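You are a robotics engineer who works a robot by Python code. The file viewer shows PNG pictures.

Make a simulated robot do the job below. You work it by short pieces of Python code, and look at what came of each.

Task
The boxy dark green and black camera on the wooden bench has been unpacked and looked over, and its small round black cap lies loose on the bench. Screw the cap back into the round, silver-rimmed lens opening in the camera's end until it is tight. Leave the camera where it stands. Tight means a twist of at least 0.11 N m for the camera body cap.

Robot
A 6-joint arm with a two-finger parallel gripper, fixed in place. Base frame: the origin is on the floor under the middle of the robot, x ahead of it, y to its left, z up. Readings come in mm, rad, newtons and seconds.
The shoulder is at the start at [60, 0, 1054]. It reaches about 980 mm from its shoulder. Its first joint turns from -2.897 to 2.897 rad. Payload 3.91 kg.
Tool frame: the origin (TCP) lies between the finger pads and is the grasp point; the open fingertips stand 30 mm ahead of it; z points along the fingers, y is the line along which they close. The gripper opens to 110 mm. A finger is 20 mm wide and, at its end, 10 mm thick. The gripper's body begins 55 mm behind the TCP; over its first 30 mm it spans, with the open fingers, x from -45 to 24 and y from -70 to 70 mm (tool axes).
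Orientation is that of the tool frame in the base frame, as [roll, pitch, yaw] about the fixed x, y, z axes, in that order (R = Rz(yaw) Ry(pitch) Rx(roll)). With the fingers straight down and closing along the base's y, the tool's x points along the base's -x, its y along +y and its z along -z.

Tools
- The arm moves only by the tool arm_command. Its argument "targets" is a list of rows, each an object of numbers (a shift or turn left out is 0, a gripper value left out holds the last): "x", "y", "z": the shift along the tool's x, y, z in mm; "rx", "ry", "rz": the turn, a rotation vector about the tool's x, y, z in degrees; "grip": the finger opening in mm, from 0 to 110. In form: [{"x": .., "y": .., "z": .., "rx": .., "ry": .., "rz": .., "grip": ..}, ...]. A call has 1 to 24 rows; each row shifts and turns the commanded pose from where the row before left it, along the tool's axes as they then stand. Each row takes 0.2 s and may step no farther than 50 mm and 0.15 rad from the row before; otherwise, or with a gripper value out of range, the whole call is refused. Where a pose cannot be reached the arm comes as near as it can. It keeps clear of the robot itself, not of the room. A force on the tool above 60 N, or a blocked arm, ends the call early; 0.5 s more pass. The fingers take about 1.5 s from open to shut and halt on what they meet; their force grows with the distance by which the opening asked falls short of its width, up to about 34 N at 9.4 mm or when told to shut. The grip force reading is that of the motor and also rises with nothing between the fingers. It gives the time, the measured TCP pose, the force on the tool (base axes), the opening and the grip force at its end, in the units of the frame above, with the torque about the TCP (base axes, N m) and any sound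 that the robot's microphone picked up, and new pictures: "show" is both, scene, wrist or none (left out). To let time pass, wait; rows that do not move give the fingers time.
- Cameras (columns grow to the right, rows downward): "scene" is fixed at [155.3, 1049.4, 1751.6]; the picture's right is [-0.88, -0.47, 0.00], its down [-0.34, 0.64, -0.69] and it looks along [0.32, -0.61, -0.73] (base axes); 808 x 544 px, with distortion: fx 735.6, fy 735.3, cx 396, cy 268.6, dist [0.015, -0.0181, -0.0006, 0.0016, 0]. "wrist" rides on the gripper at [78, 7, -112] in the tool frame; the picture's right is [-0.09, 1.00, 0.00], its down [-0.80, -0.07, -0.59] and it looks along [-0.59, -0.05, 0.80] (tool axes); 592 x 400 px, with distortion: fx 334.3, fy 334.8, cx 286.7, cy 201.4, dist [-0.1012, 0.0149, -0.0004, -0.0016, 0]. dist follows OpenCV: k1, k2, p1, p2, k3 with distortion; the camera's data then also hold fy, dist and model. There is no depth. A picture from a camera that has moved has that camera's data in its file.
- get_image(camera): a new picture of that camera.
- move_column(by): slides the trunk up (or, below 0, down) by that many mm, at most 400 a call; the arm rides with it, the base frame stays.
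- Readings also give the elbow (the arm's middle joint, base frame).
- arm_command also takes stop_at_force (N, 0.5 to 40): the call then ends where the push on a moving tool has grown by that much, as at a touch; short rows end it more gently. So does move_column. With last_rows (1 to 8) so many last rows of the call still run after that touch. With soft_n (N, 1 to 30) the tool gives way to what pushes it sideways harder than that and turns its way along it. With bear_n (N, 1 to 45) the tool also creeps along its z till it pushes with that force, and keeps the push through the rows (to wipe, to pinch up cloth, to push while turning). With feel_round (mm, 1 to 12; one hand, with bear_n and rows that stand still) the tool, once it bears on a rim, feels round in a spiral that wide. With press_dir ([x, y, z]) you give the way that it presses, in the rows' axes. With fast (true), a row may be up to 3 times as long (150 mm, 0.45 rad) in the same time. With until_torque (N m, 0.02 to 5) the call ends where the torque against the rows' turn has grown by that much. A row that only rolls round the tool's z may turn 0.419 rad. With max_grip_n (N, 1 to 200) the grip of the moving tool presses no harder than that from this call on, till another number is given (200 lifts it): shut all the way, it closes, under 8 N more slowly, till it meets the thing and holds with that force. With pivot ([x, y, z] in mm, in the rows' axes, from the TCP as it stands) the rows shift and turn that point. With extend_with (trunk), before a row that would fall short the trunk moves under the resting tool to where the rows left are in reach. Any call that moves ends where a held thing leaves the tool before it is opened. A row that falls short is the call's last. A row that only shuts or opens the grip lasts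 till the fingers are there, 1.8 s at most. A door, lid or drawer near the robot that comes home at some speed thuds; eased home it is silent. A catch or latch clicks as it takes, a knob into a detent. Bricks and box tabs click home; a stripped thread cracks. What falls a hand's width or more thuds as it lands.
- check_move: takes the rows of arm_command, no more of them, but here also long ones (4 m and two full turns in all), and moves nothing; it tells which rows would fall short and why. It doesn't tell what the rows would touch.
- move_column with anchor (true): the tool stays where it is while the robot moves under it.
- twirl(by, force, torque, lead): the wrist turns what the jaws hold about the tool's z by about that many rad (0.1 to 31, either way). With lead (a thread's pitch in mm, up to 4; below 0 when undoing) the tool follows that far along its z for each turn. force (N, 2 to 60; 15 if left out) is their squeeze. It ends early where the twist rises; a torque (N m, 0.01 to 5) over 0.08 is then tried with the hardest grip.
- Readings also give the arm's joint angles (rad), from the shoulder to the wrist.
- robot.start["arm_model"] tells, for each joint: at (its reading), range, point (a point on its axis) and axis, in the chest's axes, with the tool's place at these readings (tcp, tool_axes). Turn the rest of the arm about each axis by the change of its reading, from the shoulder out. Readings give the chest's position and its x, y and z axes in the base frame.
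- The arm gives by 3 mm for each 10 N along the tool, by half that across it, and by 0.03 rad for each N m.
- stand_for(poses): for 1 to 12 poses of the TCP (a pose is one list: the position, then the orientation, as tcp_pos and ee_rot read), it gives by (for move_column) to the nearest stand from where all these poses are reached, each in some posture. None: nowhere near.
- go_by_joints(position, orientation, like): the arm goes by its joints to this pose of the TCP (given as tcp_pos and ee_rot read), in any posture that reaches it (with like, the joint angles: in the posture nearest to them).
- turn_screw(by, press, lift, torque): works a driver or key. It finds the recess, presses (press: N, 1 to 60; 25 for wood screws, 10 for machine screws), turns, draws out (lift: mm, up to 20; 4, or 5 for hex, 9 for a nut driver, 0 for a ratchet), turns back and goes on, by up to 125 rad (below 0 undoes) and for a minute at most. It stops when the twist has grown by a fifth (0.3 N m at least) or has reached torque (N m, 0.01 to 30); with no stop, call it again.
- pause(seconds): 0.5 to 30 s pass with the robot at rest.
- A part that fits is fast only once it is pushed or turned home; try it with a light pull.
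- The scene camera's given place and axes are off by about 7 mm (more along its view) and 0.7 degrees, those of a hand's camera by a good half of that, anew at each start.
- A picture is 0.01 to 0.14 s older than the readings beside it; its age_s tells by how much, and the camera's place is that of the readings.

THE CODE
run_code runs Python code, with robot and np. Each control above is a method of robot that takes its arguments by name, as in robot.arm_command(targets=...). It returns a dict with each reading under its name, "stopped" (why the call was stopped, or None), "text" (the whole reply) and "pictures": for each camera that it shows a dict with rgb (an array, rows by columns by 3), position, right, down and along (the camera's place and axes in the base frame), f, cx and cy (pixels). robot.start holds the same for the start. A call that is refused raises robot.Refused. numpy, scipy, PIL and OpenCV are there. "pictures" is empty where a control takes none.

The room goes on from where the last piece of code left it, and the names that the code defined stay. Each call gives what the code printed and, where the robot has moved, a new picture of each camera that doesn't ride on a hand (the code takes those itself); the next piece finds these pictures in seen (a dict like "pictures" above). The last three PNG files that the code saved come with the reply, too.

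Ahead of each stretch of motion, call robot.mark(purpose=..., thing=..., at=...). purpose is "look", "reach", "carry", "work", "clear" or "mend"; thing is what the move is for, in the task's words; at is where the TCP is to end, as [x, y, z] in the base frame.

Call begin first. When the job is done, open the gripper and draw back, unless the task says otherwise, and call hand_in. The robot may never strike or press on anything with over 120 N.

Request:
begin()

```text
The code runs in /workdir/runs/start0.
time: 0.0
tcp_pos: [419.1, 88.6, 1058.9]
ee_rot: [-3.141, -0.001, -3.14]
wrist_force: [0.0, 0.6, -0.4]
wrist_torque: [-0.02, -0.01, -0.03]
width: 110.0
gripper_force: 0.0
joint angles: [-0.241, 0.028, 0.0, 2.175, 0.0, 0.939, 0.241]
elbow: [107.4, 11.2, 1453.5]
trunk travel left (down, up): [-479.0, 131.0]
chest position: [0.5, -0.7, 1053.4]
chest axes: [[1.0, 0.0004, -0.0001], [-0.0004, 1.0, 0.0], [0.0001, 0.0, 1.0]]
at 0 s; pictures: scene
```

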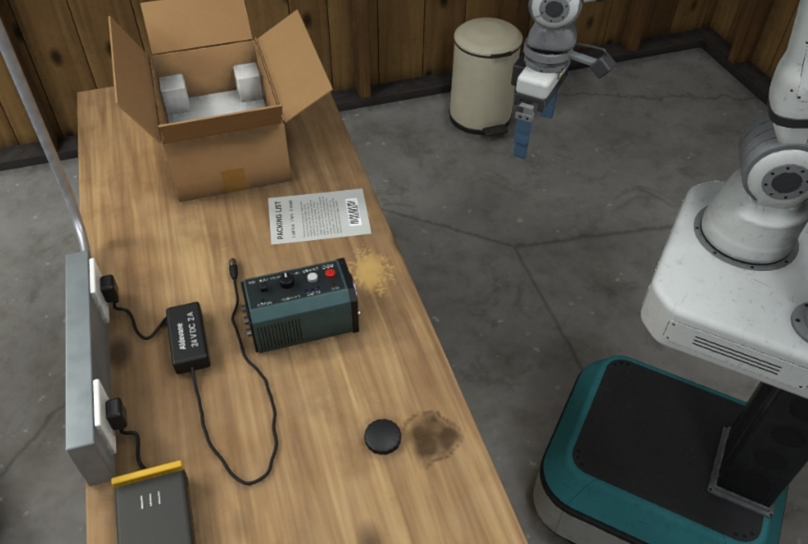

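```python
import cv2, json
from PIL import Image
print({k:(v if k not in('pictures',) else None) for k,v in robot.start.items()})
s=robot.get_image(camera='scene'); w=robot.get_image(camera='wrist')
S=s['pictures']['scene']; W=w['pictures']['wrist']
print({k:v for k,v in S.items() if k!='rgb'}); print({k:v for k,v in W.items() if k!='rgb'})
def crop(p,x0,y0,x1,y1,k,name):
    im=Image.fromarray(p['rgb']).crop((x0,y0,x1,y1)).resize(((x1-x0)*k,(y1-y0)*k),Image.BICUBIC); im.save(name)
crop(S,220,230,420,370,6,'a.png'); crop(S,340,400,440,475,10,'b.png'); crop(W,0,0,592,400,2,'c.png')
```

```text
{'stopped': None, 'text': 'time: 0.0\ntcp_pos: [419.1, 88.6, 1058.9]\nee_rot: [-3.141, -0.001, -3.14]\nwrist_force: [0.0, 0.6, -0.4]\nwrist_torque: [-0.02, -0.01, -0.03]\nwidth: 110.0\ngripper_force: 0.0\njoint angles: [-0.241, 0.028, 0.0, 2.175, 0.0, 0.939, 0.241]\nelbow: [107.4, 11.2, 1453.5]\ntrunk travel left (down, up): [-479.0, 131.0]\nchest position: [0.5, -0.7, 1053.4]\nchest axes: [[1.0, 0.0004, -0.0001], [-0.0004, 1.0, 0.0], [0.0001, 0.0, 1.0]]', 'time': 0.0, 'tcp_pos': [419.1, 88.6, 1058.9], 'ee_rot': [-3.141, -0.001, -3.14], 'wrist_force': [0.0, 0.6, -0.4], 'wrist_torque': [-0.02, -0.01, -0.03], 'width': 110.0, 'gripper_force': 0.0, 'joint angles': [-0.241, 0.028, 0.0, 2.175, 0.0, 0.939, 0.241], 'elbow': [107.4, 11.2, 1453.5], 'trunk travel left (down, up)': [-479.0, 131.0], 'chest position': [0.5, -0.7, 1053.4], 'chest axes': [[1.0, 0.0004, -0.0001], [-0.0004, 1.0, 0.0], [0.0001, 0.0, 1.0]], 'pictures': None, 'arm_model': {'at': [-0.24138, 0.02758, 0.0, 2.17468, 0.0, 0.93934, 0.24086], 'range': [[-2.86234, 2.86234], [-1.46608, 2.05949], [0.0, 0.0], [0.03491, 2.56563], [-2.86234, 2.86234], [-2.00713, 2.00713], [-3.00197, 3.00197]], 'point': [[59.9, 0.0, -159.8], [59.9,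 0.0, 0.2], [63.1, 0.8, 120.1], [107.3, 11.6, 399.0], [221.8, 39.8, 359.6], [419.0, 88.4, 211.1], [419.0, 88.4, 141.1]], 'axis': [[0.0001, 0.0, -1.0], [-0.239, 0.971, 0.0], [0.0, 0.0, 0.0], [-0.239, 0.971, 0.0], [0.7838, 0.193, -0.5902], [-0.2391, 0.971, 0.0], [0.0002, 0.0, -1.0]], 'slides': [False, False, False, False, False, False, False], 'tcp': [419.0, 88.4, 6.1], 'tool_axes': [[-1.0, -0.0006, -0.0002], [-0.0006, 1.0, 0.0], [0.0002, 0.0, -1.0]]}}
{'position': array([ 155.3, 1049.4, 1751.6]), 'right': array([-0.8837, -0.4681,  0.    ]), 'down': array([-0.3408,  0.6433, -0.6856]), 'along': array([ 0.321 , -0.6059, -0.728 ]), 'f': 735.6, 'cx': 396.0, 'cy': 268.6, 'fy': 735.3, 'dist': array([ 0.015 , -0.0181, -0.0006,  0.0016,  0.    ]), 'model': 'radial', 'age_s': 0.058}
{'position': array([ 340.4,   95.9, 1171.2]), 'right': array([8.530e-02, 9.963e-01, 1.000e-04]), 'down': array([ 0.8009, -0.0687,  0.5948]), 'along': array([ 0.5927, -0.0506, -0.8039]), 'f': 334.3, 'cx': 286.7, 'cy': 201.4, 'fy': 334.8, 'dist': array([-0.1012,  0.0149, -0.0004, -0.0016,  0.    ]), 'model': 'radial', 'age_s': 0.03}
at 0 s; pictures: a.png, b.png, c.png
```

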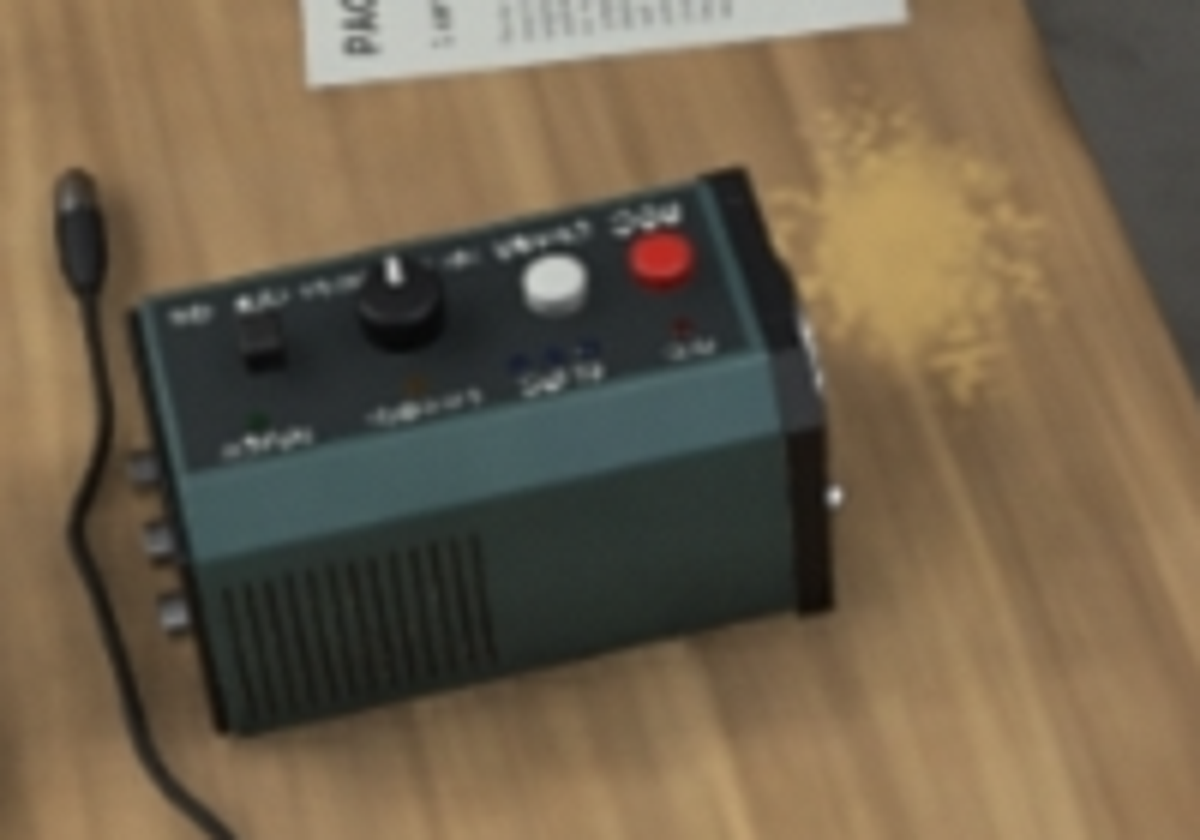

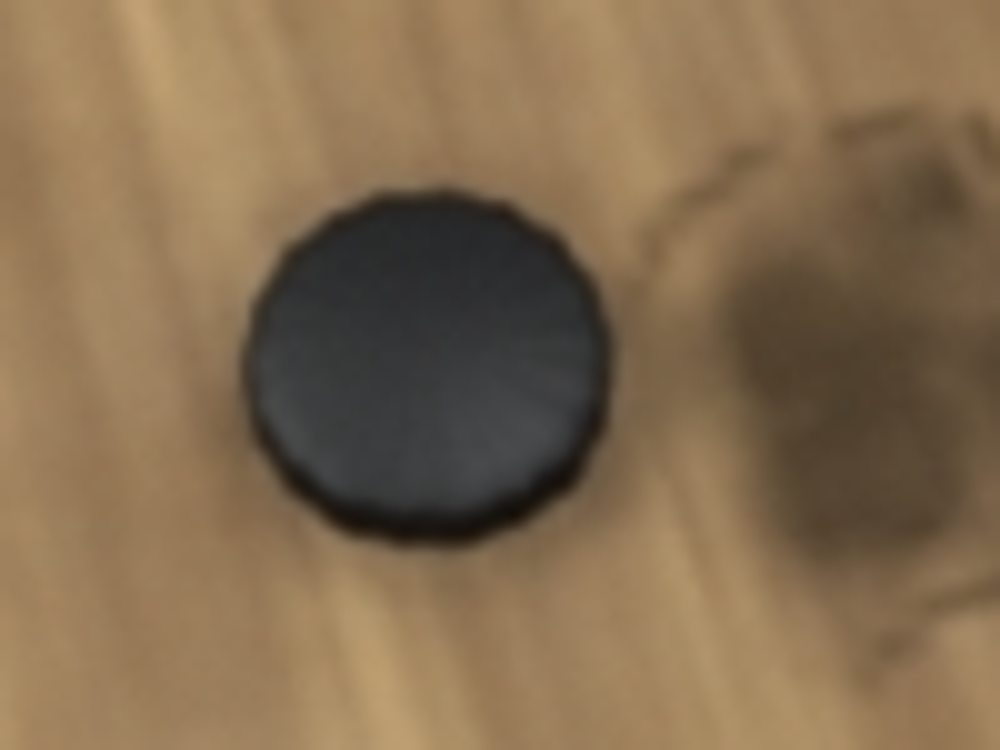

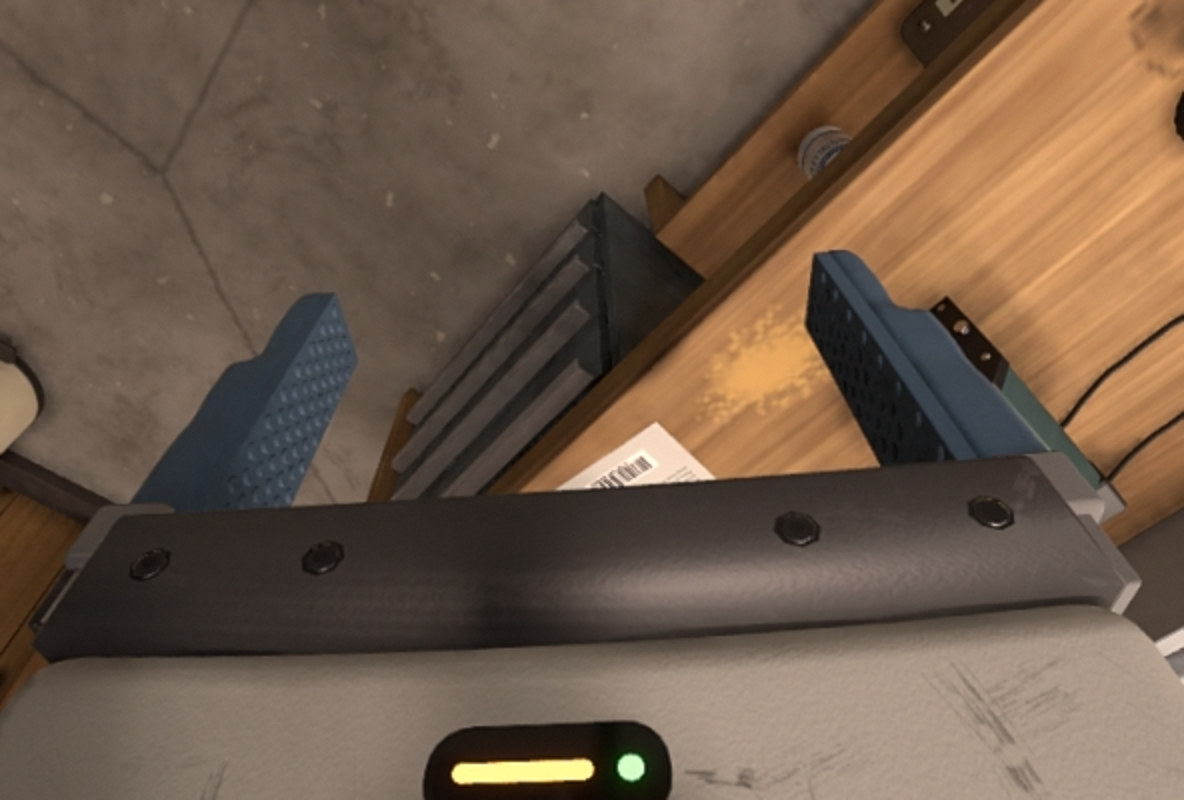

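```python
from scipy.spatial.transform import Rotation as Rot
from scipy.optimize import least_squares
np.set_printoptions(precision=3,suppress=True)
def Kof(p): return np.array([[p['f'],0,p['cx']],[0,p['fy'],p['cy']],[0,0,1.]])
def Rof(p):
    M=np.array([p['right'],p['down'],p['along']],float).T
    u,_,vt=np.linalg.svd(M); return u@vt
def ray(p,uv):
    n=cv2.undistortPointsIter(np.array([[uv]],float),Kof(p),np.array(p['dist'],float),None,None,(cv2.TERM_CRITERIA_COUNT|cv2.TERM_CRITERIA_EPS,50,1e-10))[0,0]
    d=Rof(p)@np.array([n[0],n[1],1]); return np.array(p['position'],float),d/np.linalg.norm(d)
def proj(p,X):
    X=np.atleast_2d(np.array(X,float)); c=(X-p['position'])@Rof(p)
    uv,_=cv2.projectPoints(c,np.zeros(3),np.zeros(3),Kof(p),np.array(p['dist'],float)); return uv[:,0]
def onz(p,uv,z):
    o,d=ray(p,uv); return o+d*(z-o[2])/d[2]
def tri(*obs):
    A=np.zeros((3,3));b=np.zeros(3);rs=[ray(p,uv) for p,uv in obs]
    for o,d in rs:
        M=np.eye(3)-np.outer(d,d);A+=M;b+=M@o
    X=np.linalg.solve(A,b); return X,[float(np.linalg.norm(np.cross(X-o,d))) for o,d in rs]
print('paper',tri((S,(371,233.2)),(W,(328.2,211.3))))
print('stain',tri((S,(372,271)),(W,(381,182))))
print('cam corner',tri((S,(358.5,331)),(W,(473,148))))
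print('button',tri((S,(358.8,312.2)),(W,(481,164))))
```

```text
paper (array([695.089, 135.901, 728.214]), [1.1217194737287337, 1.1217194737286662])
stain (array([644.865, 222.21 , 724.663]), [0.7288617390507485, 0.7288617390508068])
cam corner (array([593.718, 361.679, 725.584]), [1.403395885994703, 1.4033958859946707])
button (array([595.848, 354.282, 768.811]), [1.0506767807423971, 1.0506767807422472])
at 0 s; pictures: none, as the robot has not moved
```

```python
zb=726
print('cap',onz(S,(382.7,435.3),zb+12), onz(S,(364.2,436.3),zb+12),onz(S,(400.8,435.3),zb+12))
A=onz(S,(257.5,352),zb);B=onz(S,(358.3,331),zb);print('bottom edge',A,B,np.linalg.norm(A-B),np.degrees(np.arctan2(*(A-B)[1::-1])))
e1=onz(S,(527,543),zb);e2=onz(S,(340,110),zb);print('edge',e1,e2,np.degrees(np.arctan2(*(e2-e1)[1::-1])))
for z in (810,820,830,840,850):
    print(z,[onz(S,(220+u/6-.5,230+v/6-.5),z) for u,v in [(745,168),(805,346),(826,424),(131,305),(190,562)]])
print(onz(W,(592,57),zb+10))
```

```text
cap [453.352 531.276 738.   ] [477.968 546.331 738.   ] [428.424 518.045 738.   ]
bottom edge [726.476 483.385 726.   ] [595.371 361.571 726.   ] 178.9614354597862 42.89608697622708
edge [194.125 580.797 726.   ] [ 971.371 -203.536  726.   ] -45.26003090483994
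810 [array([665.681, 285.421, 810.   ]), array([614.182, 338.534, 810.   ]), array([594.119, 361.285, 810.   ]), array([794.191, 415.951, 810.   ]), array([723.151, 486.181, 810.   ])]
820 [array([660.26 , 293.535, 820.   ]), array([609.309, 346.083, 820.   ]), array([589.459, 368.593, 820.   ]), array([787.406, 422.679, 820.   ]), array([717.12 , 492.162, 820.   ])]
830 [array([654.84 , 301.648, 830.   ]), array([604.435, 353.633, 830.   ]), array([584.798, 375.901, 830.   ]), array([780.621, 429.406, 830.   ]), array([711.089, 498.144, 830.   ])]
840 [array([649.419, 309.762, 840.   ]), array([599.562, 361.183, 840.   ]), array([580.138, 383.209, 840.   ]), array([773.836, 436.133, 840.   ]), array([705.059, 504.125, 840.   ])]
850 [array([643.999, 317.876, 850.   ]), array([594.689, 368.732, 850.   ]), array([575.478, 390.517, 850.   ]), array([767.051, 442.861, 850.   ]), array([699.028, 510.107, 850.   ])]
[457.356 496.953 736.   ]
at 0 s; pictures: none, as the robot has not moved
```

```python
def avg(cam,n=6):
    ps=[robot.get_image(camera=cam)['pictures'][cam] for _ in range(n)]
    p=dict(ps[-1]); p['f32']=np.mean([q['rgb'].astype(np.float32) for q in ps],0); p['rgb']=np.clip(p['f32']+.5,0,255).astype(np.uint8); return p
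def crop(p,x0,y0,x1,y1,k,name,gamma=1,pts=None):
    a=p.get('f32',p['rgb']).astype(np.float32)[y0:y1,x0:x1]
    a=cv2.resize(a,None,fx=k,fy=k,interpolation=cv2.INTER_CUBIC)
    a=(255*(np.clip(a,0,255)/255)**gamma).astype(np.uint8).copy()
    if pts is not None:
        for i,P in enumerate(pts):
            for u,v in P:
                cv2.circle(a,(int(round((u+.5-x0)*k-.5)),int(round((v+.5-y0)*k-.5))),2,[(255,0,0),(0,255,0),(0,255,255),(255,255,0)][i%4],-1)
    Image.fromarray(a).save(name)
S0=avg('scene');W0=avg('wrist')
crop(S0,480,0,640,170,6,'a.png',.7); crop(S0,320,245,380,345,10,'b.png',.55); crop(S0,352,408,412,464,16,'c.png',.5)
```

```text
at 0 s; pictures: a.png, b.png, c.png
```

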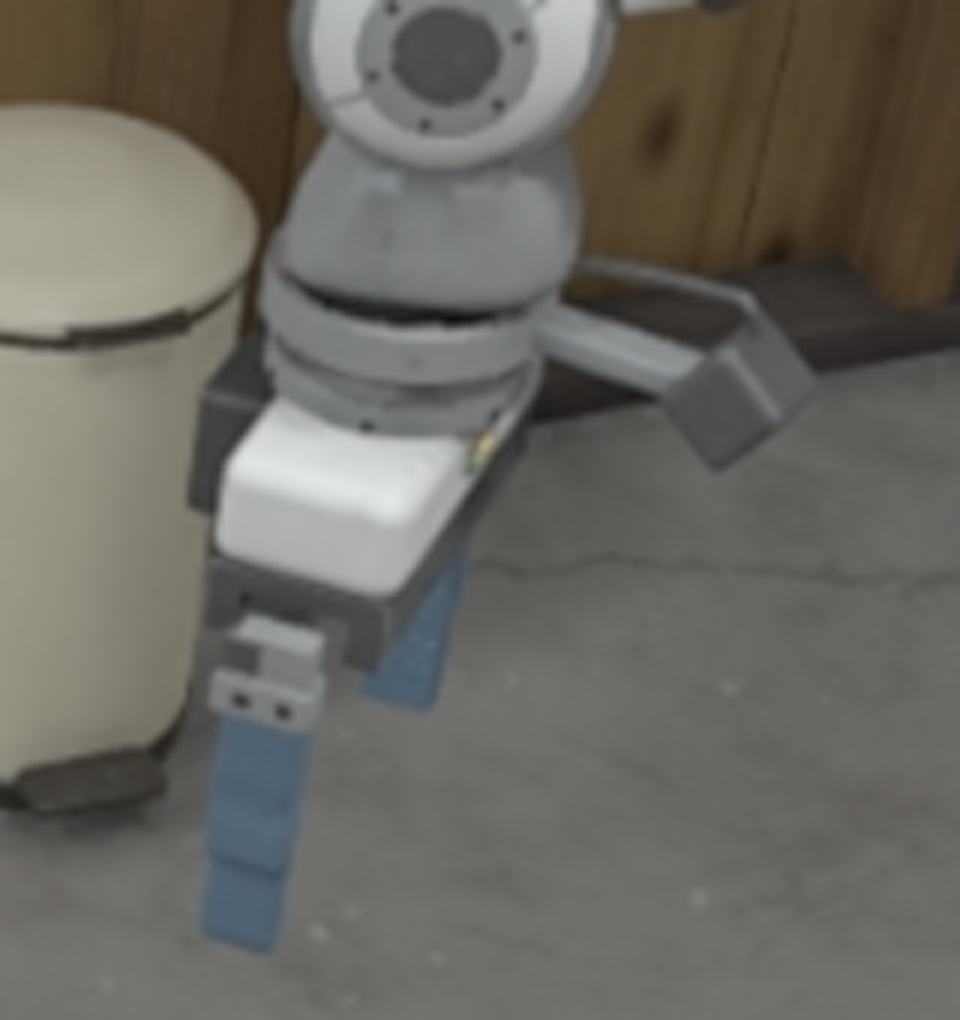

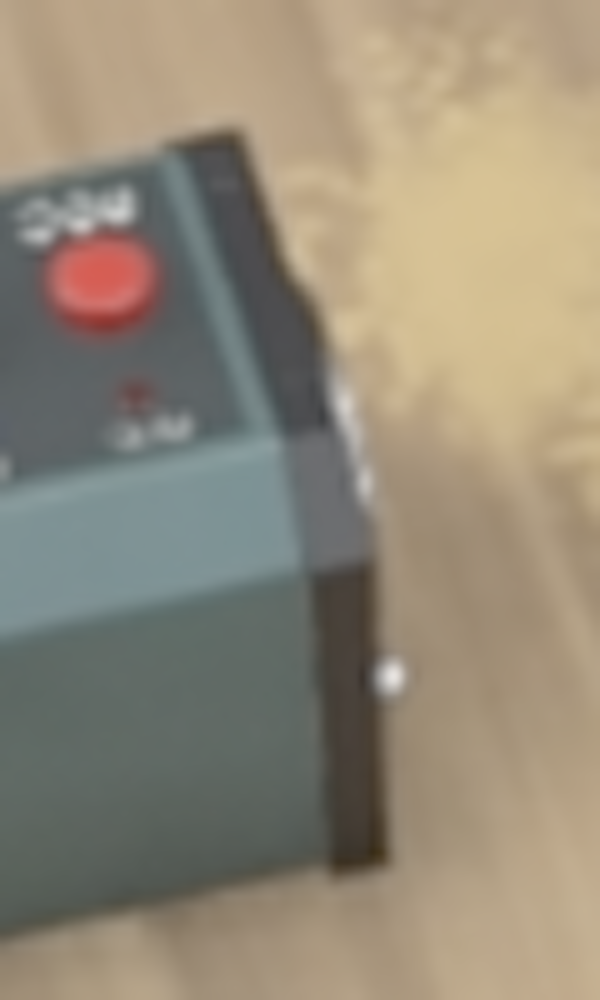

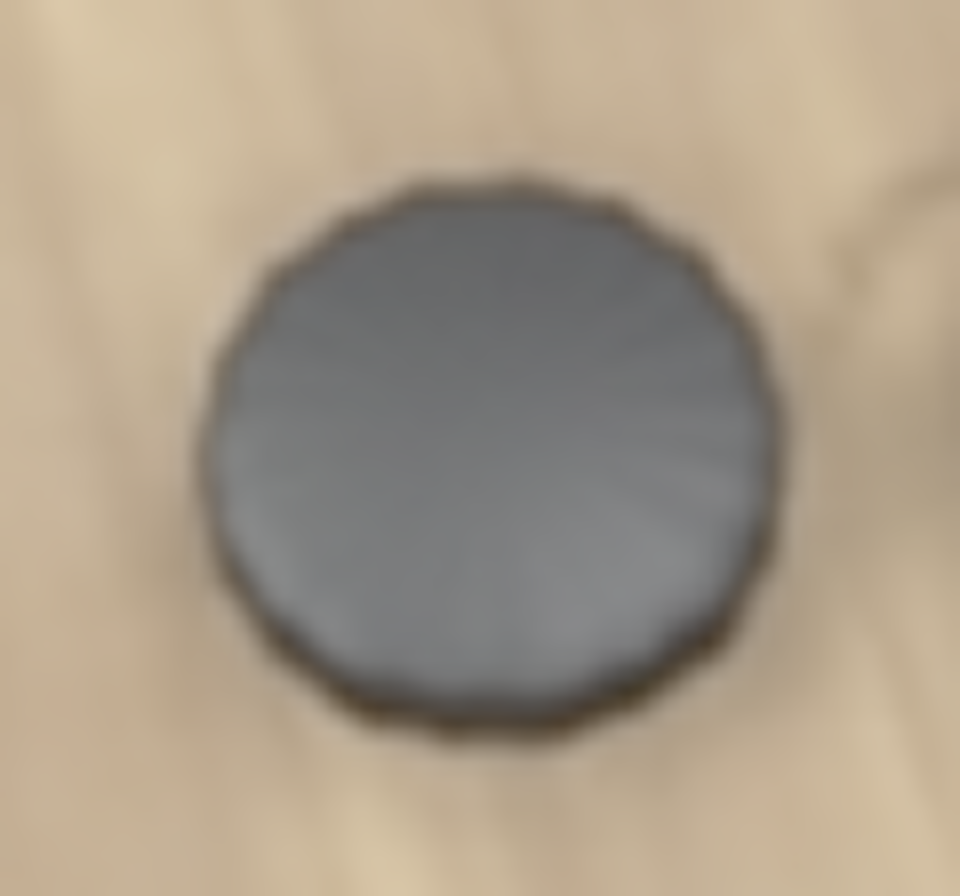

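```python
am=robot.start['arm_model']; q0=np.array(am['at']); rng=np.array(am['range'])
def fk(q,chest=None):
    chest=np.array(robot.start['chest position'] if chest is None else chest)
    R=np.eye(3);t=np.zeros(3)
    for i in range(7):
        ax=np.array(am['axis'][i]);p=np.array(am['point'][i])
        if np.linalg.norm(ax)<.5: continue
        Ri=Rot.from_rotvec(ax/np.linalg.norm(ax)*(q[i]-q0[i])).as_matrix()
        t=t+R@(p-Ri@p);R=R@Ri
    return R@np.array(am['tcp'])+t+chest,R@np.array(am['tool_axes']).T
idx=[0,1,3,4,5,6]
def ik(p,R,qs,chest=None):
    def f(x):
        q=np.zeros(7);q[idx]=x;P,Q=fk(q,chest);return np.r_[P-p,200*Rot.from_matrix(Q@R.T).as_rotvec()]
    r=least_squares(f,np.clip(np.array(qs)[idx],rng[idx,0]+1e-4,rng[idx,1]-1e-4),bounds=(rng[idx,0],rng[idx,1]));q=np.zeros(7);q[idx]=r.x;return q,np.linalg.norm(r.fun)
TH=np.radians(30)
def frame(a,e,th=TH):
    a=np.array(a,float);a/=np.linalg.norm(a);e=np.array(e,float);e-=a*(e@a);e/=np.linalg.norm(e)
    z=np.cos(th)*a+np.sin(th)*e;x=np.cos(th)*e-np.sin(th)*a;return np.array([x,np.cross(z,x),z]).T
def hd(d): return np.array([np.cos(np.radians(d)),np.sin(np.radians(d)),0])
dn=np.array([0,0,-1.])
def pose(r): return np.array(r['tcp_pos'],float),Rot.from_euler('xyz',r['ee_rot']).as_matrix()
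capP=np.array([453,531,734.]); g=np.array([-6,0,27.])
for e in (270,285,300,320):
    R=frame(dn,hd(e));print(e,ik(capP-R@g,R,q0))
a=hd(44);L=np.array([622,324,774.])
for ph in (-45,-22,0,22,45):
    R=frame(a,Rot.from_rotvec(a*np.radians(ph)).apply(dn))
    print(ph,ik(L-R@g,R,[-.4,.6,0,1.9,0,-.8,0]),ik(L-R@g,R,[-.4,.6,0,1.9,-2.3,.8,2.3]),ik(L-R@g,R,[-.4,.6,0,1.9,2.3,.8,-2.3]))
```

```text
270 (array([-1.022,  1.46 ,  0.   ,  0.548, -0.264,  1.591, -0.492]), np.float64(4.1402559071987084e-13))
285 (array([-1.053,  1.366,  0.   ,  0.751, -0.363,  1.424, -0.653]), np.float64(6.135605227651879e-14))
300 (array([-1.078,  1.284,  0.   ,  0.933, -0.464,  1.254, -0.796]), np.float64(7.751420517171498e-13))
320 (array([-1.099,  1.187,  0.   ,  1.154, -0.608,  1.021, -0.962]), np.float64(1.7606646703987876e-13))
-45 (array([-0.586,  1.054,  0.   ,  2.01 ,  0.213, -1.134, -0.875]), np.float64(2.589702141899238e-13)) (array([-0.609,  1.054,  0.   ,  2.004, -2.862,  1.128,  2.246]), np.float64(7.955473061709587)) (array([-0.422,  0.893,  0.   ,  1.799,  2.223,  0.335, -3.002]), np.float64(134.69743097047953))
-22 (array([-0.504,  0.997,  0.   ,  2.017, -0.055, -0.962, -0.429]), np.float64(2.3826608405467483e-13)) (array([-0.608,  0.99 ,  0.   ,  2.001, -2.862,  0.926,  2.563]), np.float64(37.05041075609045)) (array([-0.39 ,  0.938,  0.   ,  1.905,  2.502,  0.655, -3.002]), np.float64(75.66633249450504))
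0 (array([-0.416,  0.985,  0.   ,  1.988, -0.395, -0.89 ,  0.075]), np.float64(2.8251848191130305e-13)) (array([-0.607,  0.955,  0.   ,  1.985, -2.862,  0.787,  2.863]), np.float64(71.13467825475614)) (array([-0.403,  0.982,  0.   ,  1.976,  2.688,  0.87 , -3.002]), np.float64(8.794827819174445))
22 (array([-0.332,  1.016,  0.   ,  1.928, -0.727, -0.936,  0.584]), np.float64(3.1011124839511703e-13)) (array([-0.592,  0.919,  0.   ,  1.943, -2.862,  0.598,  3.002]), np.float64(112.81331247735046)) (array([-0.333,  1.016,  0.   ,  1.929,  2.415,  0.936, -2.558]), np.float64(2.3595574276041436e-13))
45 (array([-0.264,  1.087,  0.   ,  1.844, -0.969, -1.083,  1.043]), np.float64(3.4312501406608935e-13)) (array([-0.264,  1.087,  0.   ,  1.844, -0.969, -1.083,  1.043]), np.float64(1.9581246771765225e-13)) (array([-0.264,  1.087,  0.   ,  1.844,  2.173,  1.083, -2.099]), np.float64(2.6314900057221554e-13))
at 0 s; pictures: none, as the robot has not moved
```

```python
def interp(p0,R0,p1,R1,dl=40,da=.13,n=None):
    rv=Rot.from_matrix(R0.T@R1).as_rotvec()
    n=n or max(1,int(np.ceil(max(np.linalg.norm(p1-p0)/dl,np.linalg.norm(rv)/da))))
    return [(p0+(p1-p0)*k/n,R0@Rot.from_rotvec(rv*k/n).as_matrix()) for k in range(1,n+1)]
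def rows(p,R,path,grip=None):
    out=[]
    for i,(p1,R1) in enumerate(path):
        d=R.T@(p1-p);rv=np.degrees(Rot.from_matrix(R.T@R1).as_rotvec())
        r=dict(zip(['x','y','z','rx','ry','rz'],map(float,[*d,*rv])))
        if grip is not None: r['grip']=float(grip)
        out.append(r);p,R=p1,R1
    return out
cur=robot.start
p,R=pose(cur)
p1=np.array([480,230,930.]);R1=frame(dn,hd(218),np.radians(-8))
T=rows(p,R,interp(p,R,p1,R1))
print(robot.check_move(targets=T)['text'])
robot.mark(purpose='reach',thing='cap',at=[447,537,762])
cur=robot.arm_command(targets=T);print(cur['text'])
W1=avg('wrist');W1['pose']=pose(cur);W0['pose']=pose(robot.start);S1=avg('scene');S1['pose']=pose(cur);S0['pose']=W0['pose']
crop(W1,0,0,592,400,2,'a.png',.8)
u,v=proj(W1,L)[0].astype(int);crop(W1,u-70,v-60,u+70,v+60,8,'b.png',.6);print(u,v)
```

```text
every row is in reach
time: 1.7
tcp_pos: [481.5, 230.2, 931.0]
ee_rot: [-3.139, 0.142, -2.48]
wrist_force: [-0.4, -0.9, -0.7]
wrist_torque: [0.0, -0.02, -0.03]
width: 110.0
gripper_force: 0.1
joint angles: [-0.492, 0.417, 0.0, 2.07, 0.042, 0.515, -0.204]
elbow: [233.7, 95.5, 1402.3]
joints allow a turn about the tool's z of: [3.142, -2.793]
trunk travel left (down, up): [-479.0, 131.0]
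chest position: [0.1, -0.8, 1053.5]
chest axes: [[1.0, 0.0004, 0.0003], [-0.0004, 1.0, 0.0002], [-0.0003, -0.0002, 1.0]]
287 208
at 2 s; pictures: scene, a.png, b.png
```

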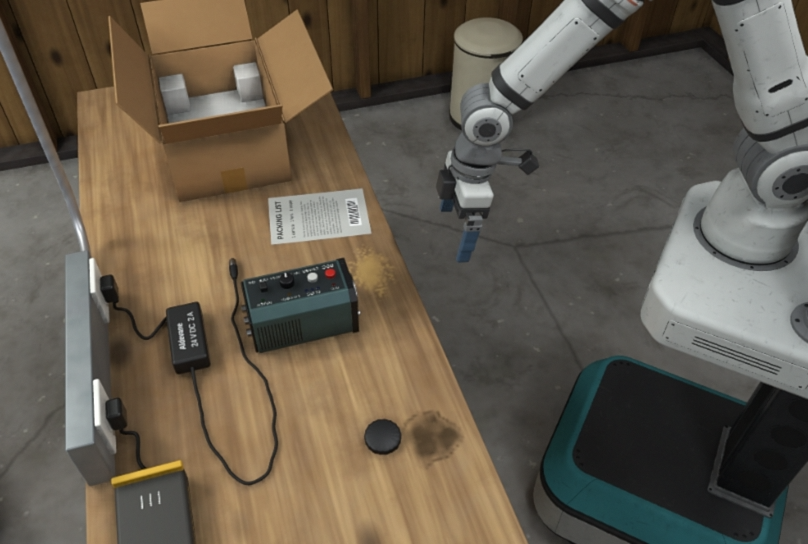

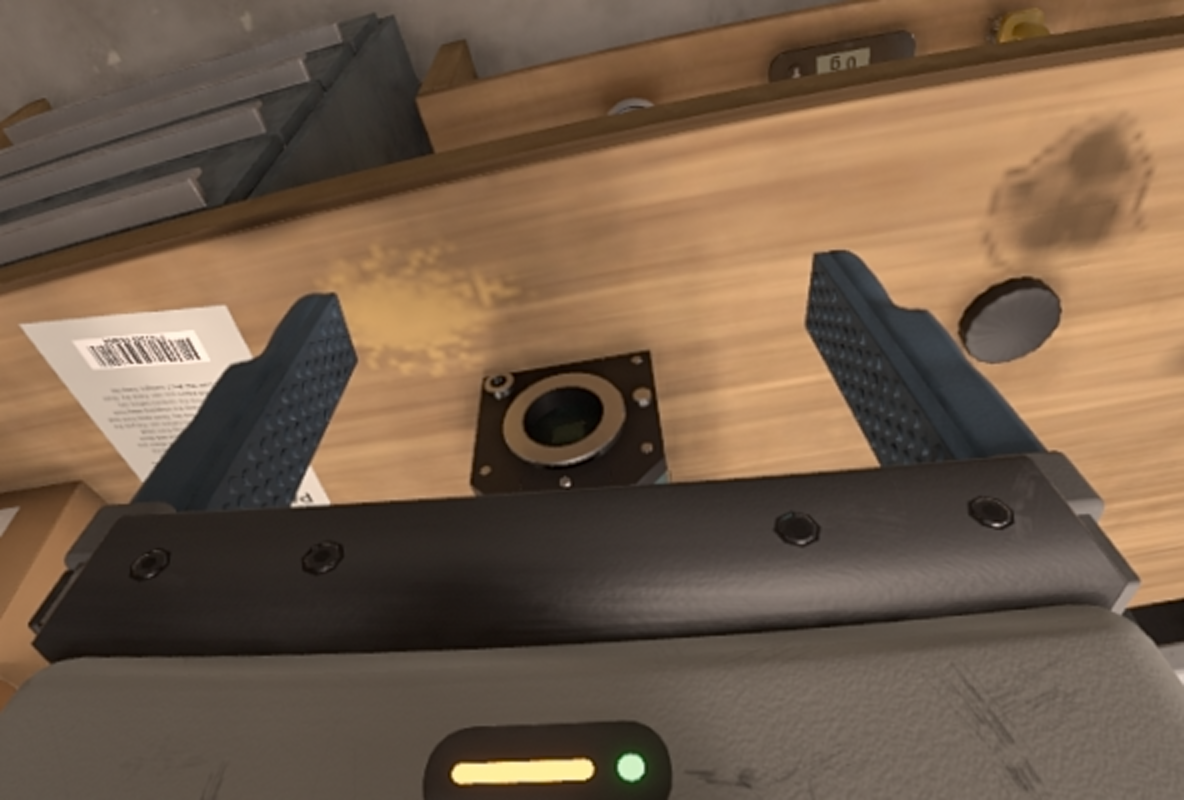

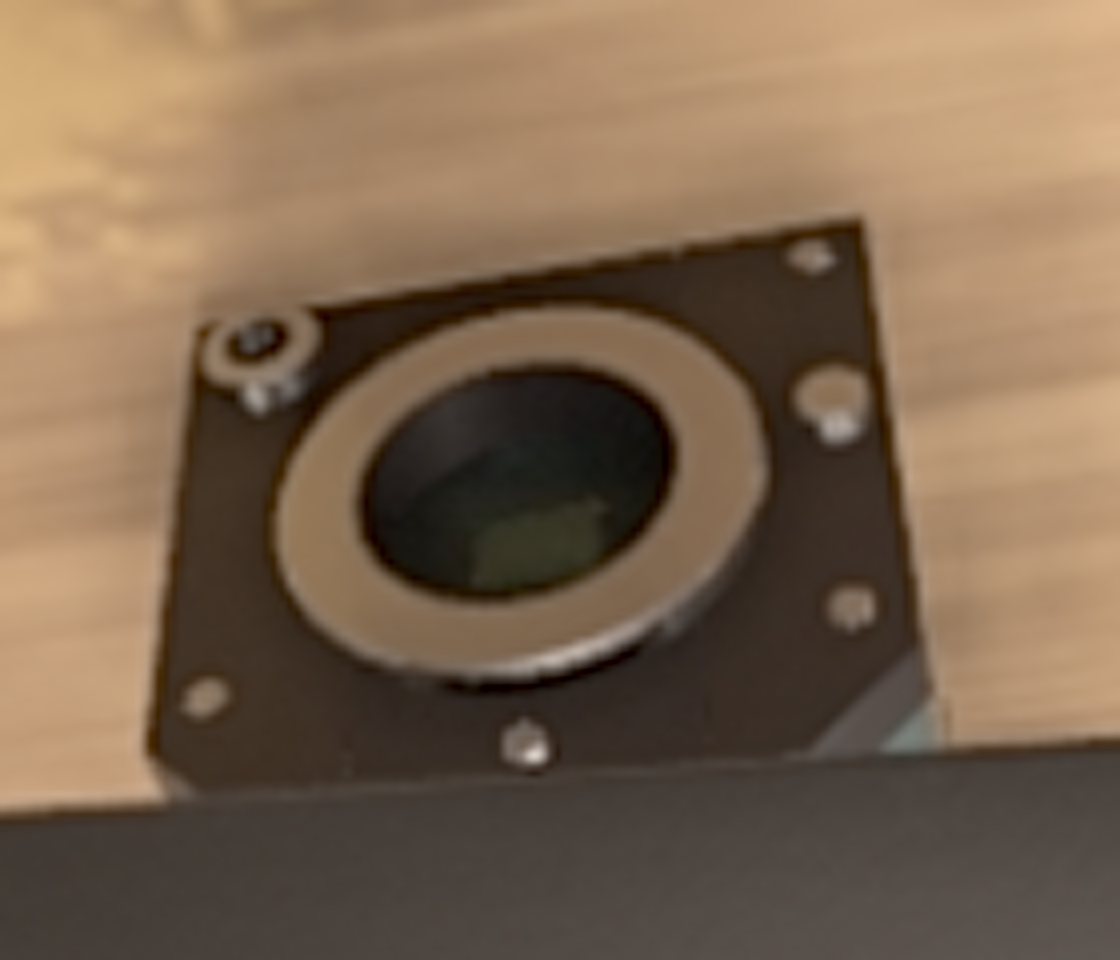

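```python
print('cap',tri((S0,(382.4,435.4)),(W1,(506.5,161.5))))
print('paper',tri((S0,(371,233.2)),(W0,(328.2,211.3)),(W1,(113,152.5))),tri((W0,(328.2,211.3)),(W1,(113,152.5))))
def bpx(u,v): return (217+(u+.5)/8-.5,148+(v+.5)/8-.5)
print('corner',tri((S0,(358.5,331)),(W0,(473,148)),(W1,bpx(862,217))))
print(onz(W1,bpx(862,217),727),onz(W1,bpx(197,322),727))
crop(W1,465,125,545,195,12,'a.png',.55)
p,R=W1['pose']
def fpts(w,sg): return np.array([[x,sg*y,z] for x in(-10,10) for y in(w/2,w/2+10) for z in (30,)]+[[x,sg*w/2,z] for x in(-10,10) for z in (20,10,0,-10,-20)])
crop(W1,90,130,200,260,8,'b.png',.6,[proj(W1,p+fpts(110,-1)@R.T)]);crop(W1,390,110,500,240,8,'c.png',.6,[proj(W1,p+fpts(110,1)@R.T)])
print(R.T@(W1['position']-p),R.T@Rof(W1));p,R=W0['pose'];print(R.T@(W0['position']-p),R.T@Rof(W0))
```

```text
cap (array([455.197, 527.217, 729.213]), [1.0307573536269914, 1.0307573536269359])
paper (array([695.02 , 135.436, 726.917]), [1.8574434863136238, 0.8046754711148428, 1.5851557551899158]) (array([693.281, 135.713, 727.541]), [0.8301457585224503, 0.8301457585225134])
corner (array([594.155, 360.651, 723.882]), [1.6750856190415577, 2.0701962653340016, 1.8143701745223817])
[591.326 356.733 727.   ] [662.702 283.736 727.   ]
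[  78.502    6.763 -110.641] [[-0.086 -0.801 -0.593]
 [ 0.996 -0.069 -0.051]
 [ 0.    -0.595  0.804]]
[  78.801    7.359 -112.226] [[-0.087 -0.8   -0.593]
 [ 0.996 -0.07  -0.051]
 [-0.001 -0.596  0.803]]
at 2 s; pictures: a.png, b.png, c.png
```

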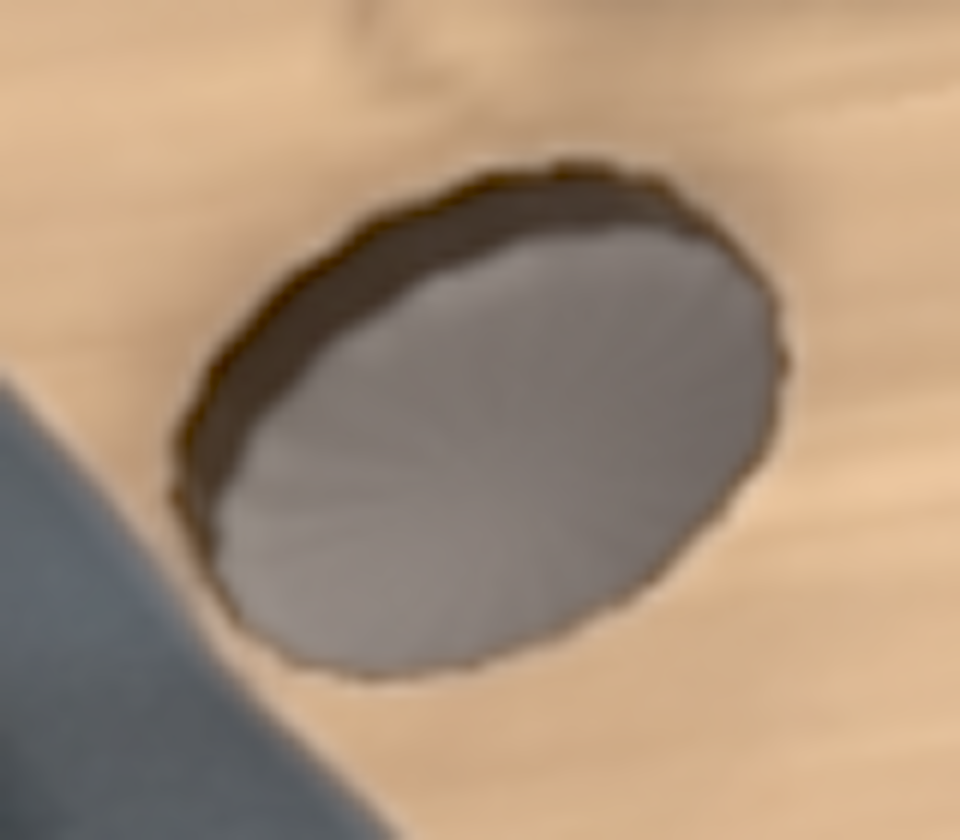

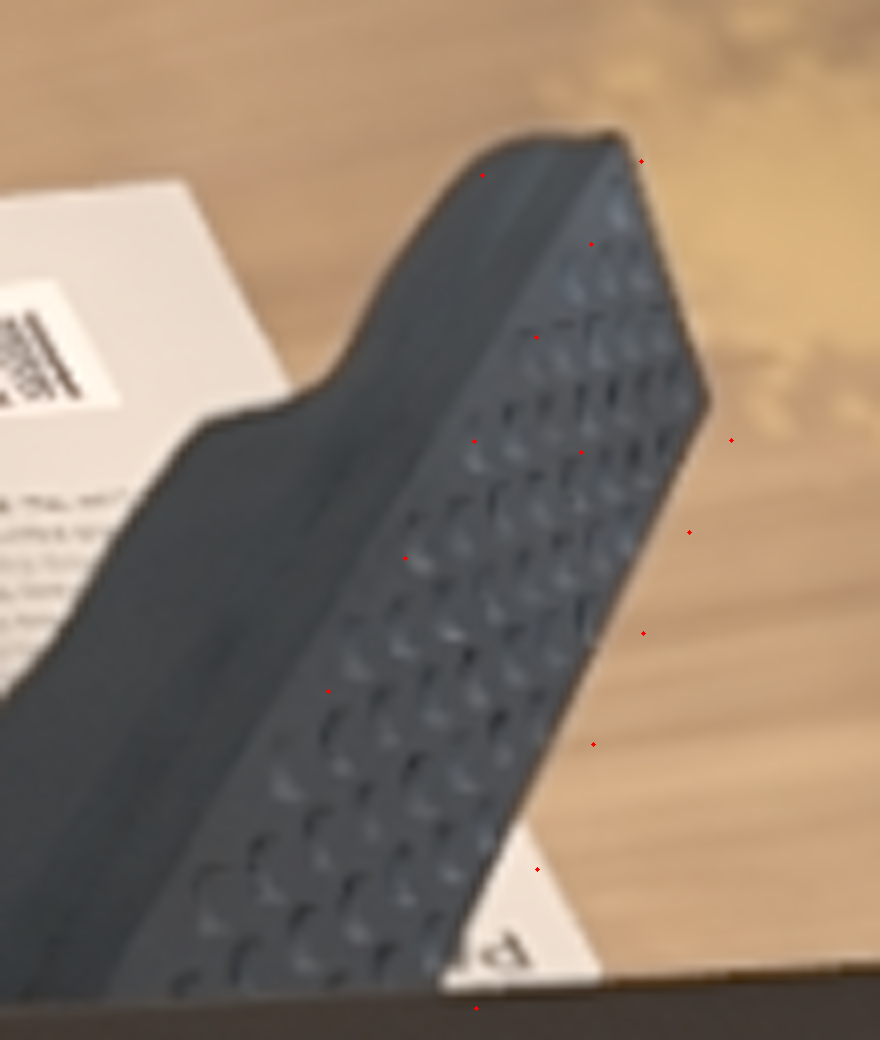

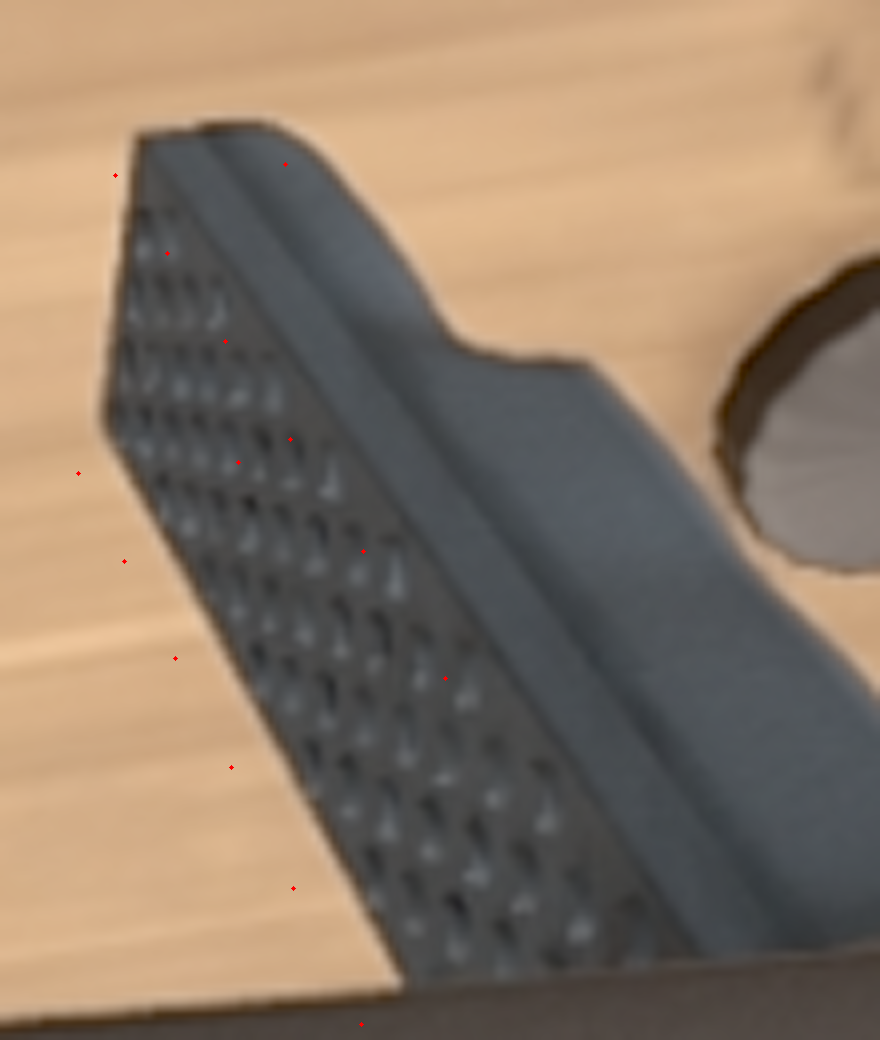

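```python
log=[(robot.start,W0,S0,pose(robot.start)),(cur,W1,S1,(p1,R1))]
cmd=(p1,R1)
def snap(n=5):
    Wk=avg('wrist',n);Sk=avg('scene',3);Wk['pose']=Sk['pose']=pose(cur);log.append((cur,Wk,Sk,cmd));return Wk,Sk
def brief(r): print('t',r['time'],'p',r['tcp_pos'],'rot',r['ee_rot'],'F',r['wrist_force'],'T',r['wrist_torque'],'w',r['width'],r['gripper_force'],'q',r['joint angles'],'stop',r['stopped'])
capP=np.array([455,528,733.]);Rg=frame(dn,hd(315))
p2=capP+[0,0,55]-Rg@g
path=interp(*cmd,p2,Rg,n=16)
T=rows(*cmd,path,grip=80)
print(robot.check_move(targets=T)['text'])
robot.mark(purpose='reach',thing='cap',at=list(capP-Rg@g))
cur=robot.arm_command(targets=T[:11]);cmd=path[10];brief(cur);W2,S2=snap()
cur=robot.arm_command(targets=T[11:]);cmd=path[-1];brief(cur);W3,S3=snap()
crop(W2,0,0,592,400,2,'a.png',.8);crop(W3,0,0,592,400,2,'b.png',.8)
for r,Wk,Sk,c in log:
    p,R=pose(r);P,Q=fk(r['joint angles'],r['chest position'])
    print('cmd',c[0]-p,np.degrees(Rot.from_matrix(c[1]@R.T).as_rotvec()),'fk',P-p,np.degrees(Rot.from_matrix(Q@R.T).as_rotvec()),'cam',R.T@(Wk['position']-p),r['chest position'])
```

```text
every row is in reach
t 4.5 p [457.3, 438.2, 851.6] rot [-3.005, -0.329, -1.348] F [-0.1, 0.0, -0.2] T [0.02, 0.01, 0.0] w 80.0 0.0 q [-0.948, 0.862, 0.0, 1.52, -0.424, 0.922, -0.581] stop None
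t 5.9 p [449.3, 535.6, 815.3] rot [-3.141, -0.522, -0.784] F [0.6, -0.3, 0.6] T [0.01, 0.0, 0.02] w 80.0 0.1 q [-1.089, 1.11, 0.0, 1.15, -0.557, 1.119, -0.96] stop None
cmd [0. 0. 0.] [0. 0. 0.] fk [ 0.381 -1.049  0.342] [ 0.029 -0.046 -0.087] cam [  78.801    7.359 -112.226] [0.5, -0.7, 1053.4]
cmd [-1.5 -0.2 -1. ] [0.032 0.198 0.114] fk [-0.025 -0.307 -0.352] [-0.039 -0.003 -0.028] cam [  78.502    6.763 -110.641] [0.1, -0.8, 1053.5]
cmd [ 1.476  0.712 -1.087] [ 0.031  0.085 -0.219] fk [ 0.616 -0.645 -0.948] [ 0.088  0.075 -0.069] cam [  77.746    5.814 -110.532] [0.5, -0.7, 1053.4]
cmd [-0.172 -1.728 -0.917] [-0.086 -0.044 -0.097] fk [ 0.705 -1.939 -1.46 ] [-0.017  0.044 -0.018] cam [  78.111    6.741 -110.006] [0.5, -0.9, 1053.5]
at 6 s; pictures: scene, a.png, b.png
```

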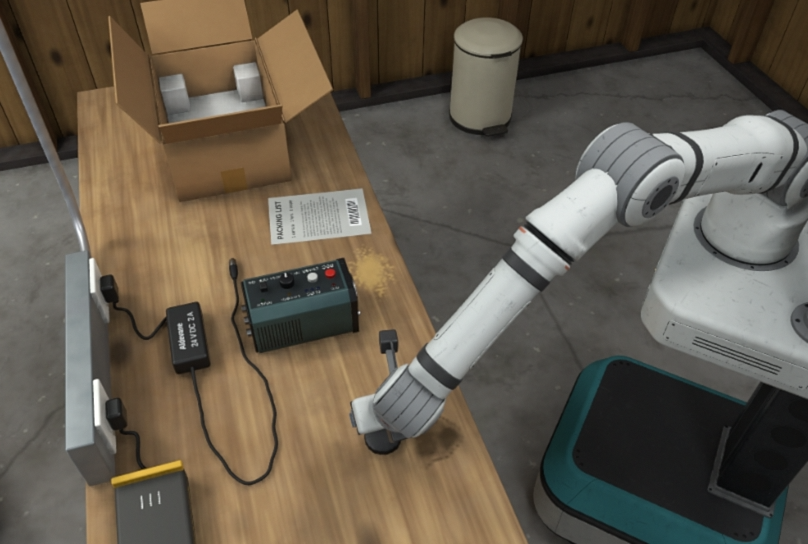

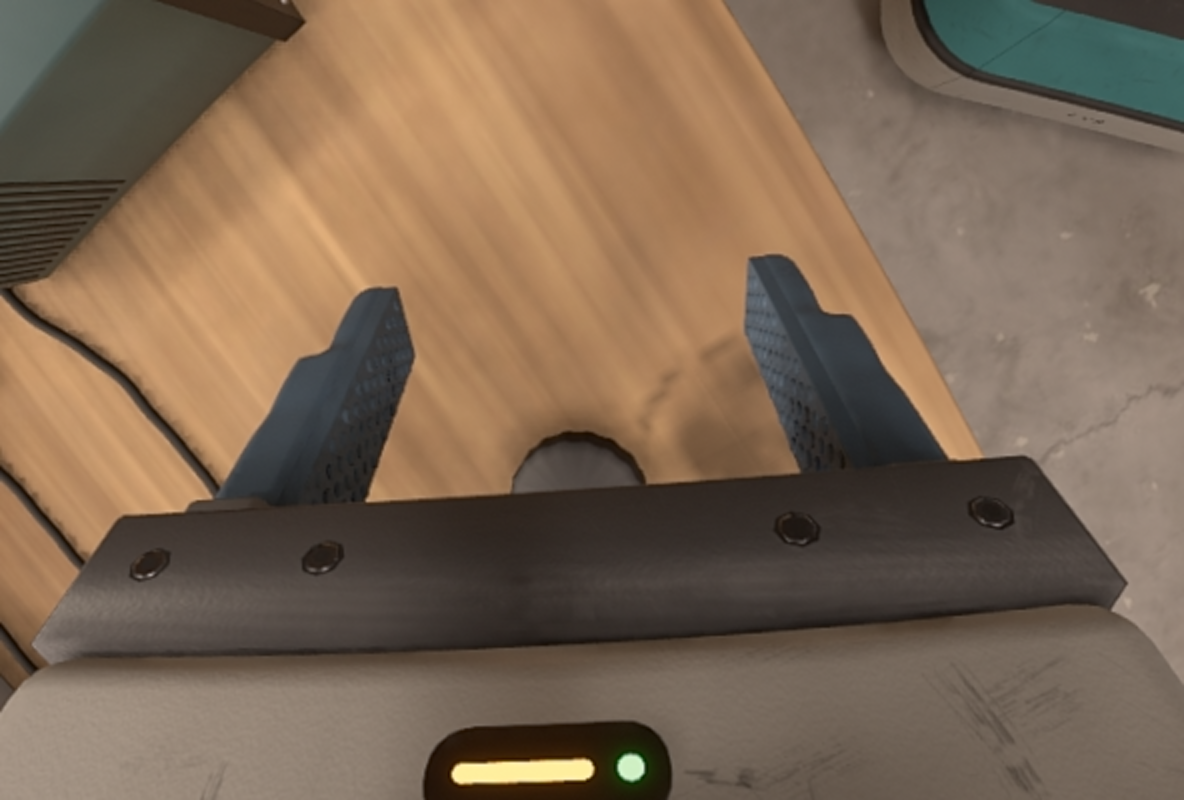

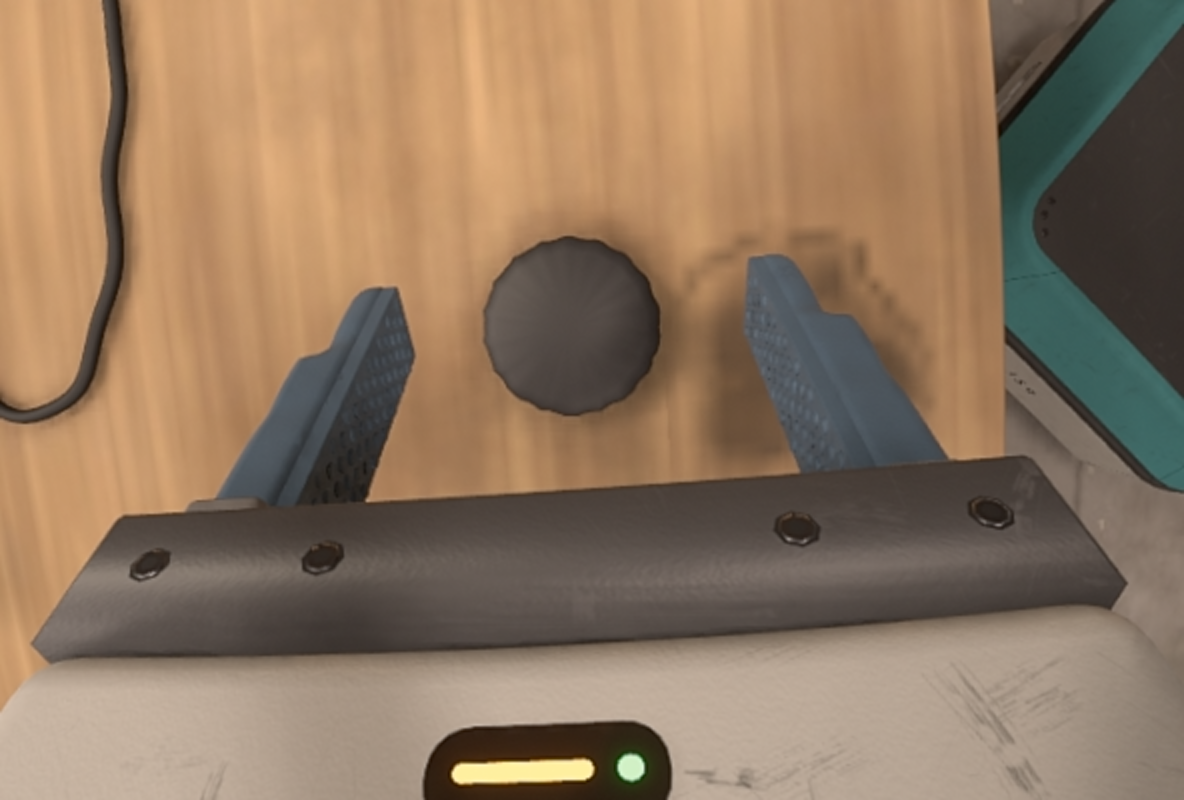

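```python
for r,Wk,Sk,c in log:
    P,Q=fk(r['joint angles'],r['chest position'])
    print('fk',Q.T@(Wk['position']-P),np.degrees(Rot.from_matrix(Q.T@Rof(Wk)).as_rotvec()),'cmd',c[1].T@(Wk['position']-c[0]))
def tiles(items,name,half=12,k=12,gamma=.6,cols=4):
    ims=[]
    for p,(u,v) in items:
        a=p['f32'];M=np.array([[1/k,0,u-half],[0,1/k,v-half]],np.float32)
        t=cv2.warpAffine(a,M,(2*half*k,2*half*k),flags=cv2.INTER_CUBIC|cv2.WARP_INVERSE_MAP)
        t=(255*(np.clip(t,0,255)/255)**gamma).astype(np.uint8).copy();cv2.circle(t,(half*k,half*k),2,(255,0,0),-1);t[0]=0;t[:,0]=0;ims.append(t)
    while len(ims)%cols: ims.append(ims[0]*0)
    Image.fromarray(np.vstack([np.hstack(ims[i:i+cols]) for i in range(0,len(ims),cols)])).save(name)
fing=[(W1,(167.6,146.0),(10,-55,30)),(W1,(178.4,179.7),(-10,-55,30)),(W1,(406.4,126.0),(10,55,30)),(W1,(402.2,162.2),(-10,55,30)),
(W3,(198.4,143.3),(10,-40,30)),(W3,(207.2,177.3),(-10,-40,30)),(W3,(374,128.3),(10,40,30)),(W3,(371.7,164.2),(-10,40,30))]
tiles([(p,uv) for p,uv,_ in fing],'a.png')
crop(W3,230,108,342,218,9,'b.png',.6);crop(W2,245,205,335,255,12,'c.png',.6)
```

```text
fk [  79.102    8.345 -111.944] [-27.671 -30.12   91.353] cmd [  78.801    7.359 -112.226]
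fk [  78.29     6.888 -110.936] [-27.686 -30.142  91.362] cmd [  77.321    6.437 -111.244]
fk [  77.15     6.172 -111.848] [-27.578 -30.163  91.559] cmd [  78.424    7.293 -111.665]
fk [  77.182    5.964 -112.223] [-27.59  -30.185  91.461] cmd [  77.801    5.445 -111.217]
at 6 s; pictures: a.png, b.png, c.png
```

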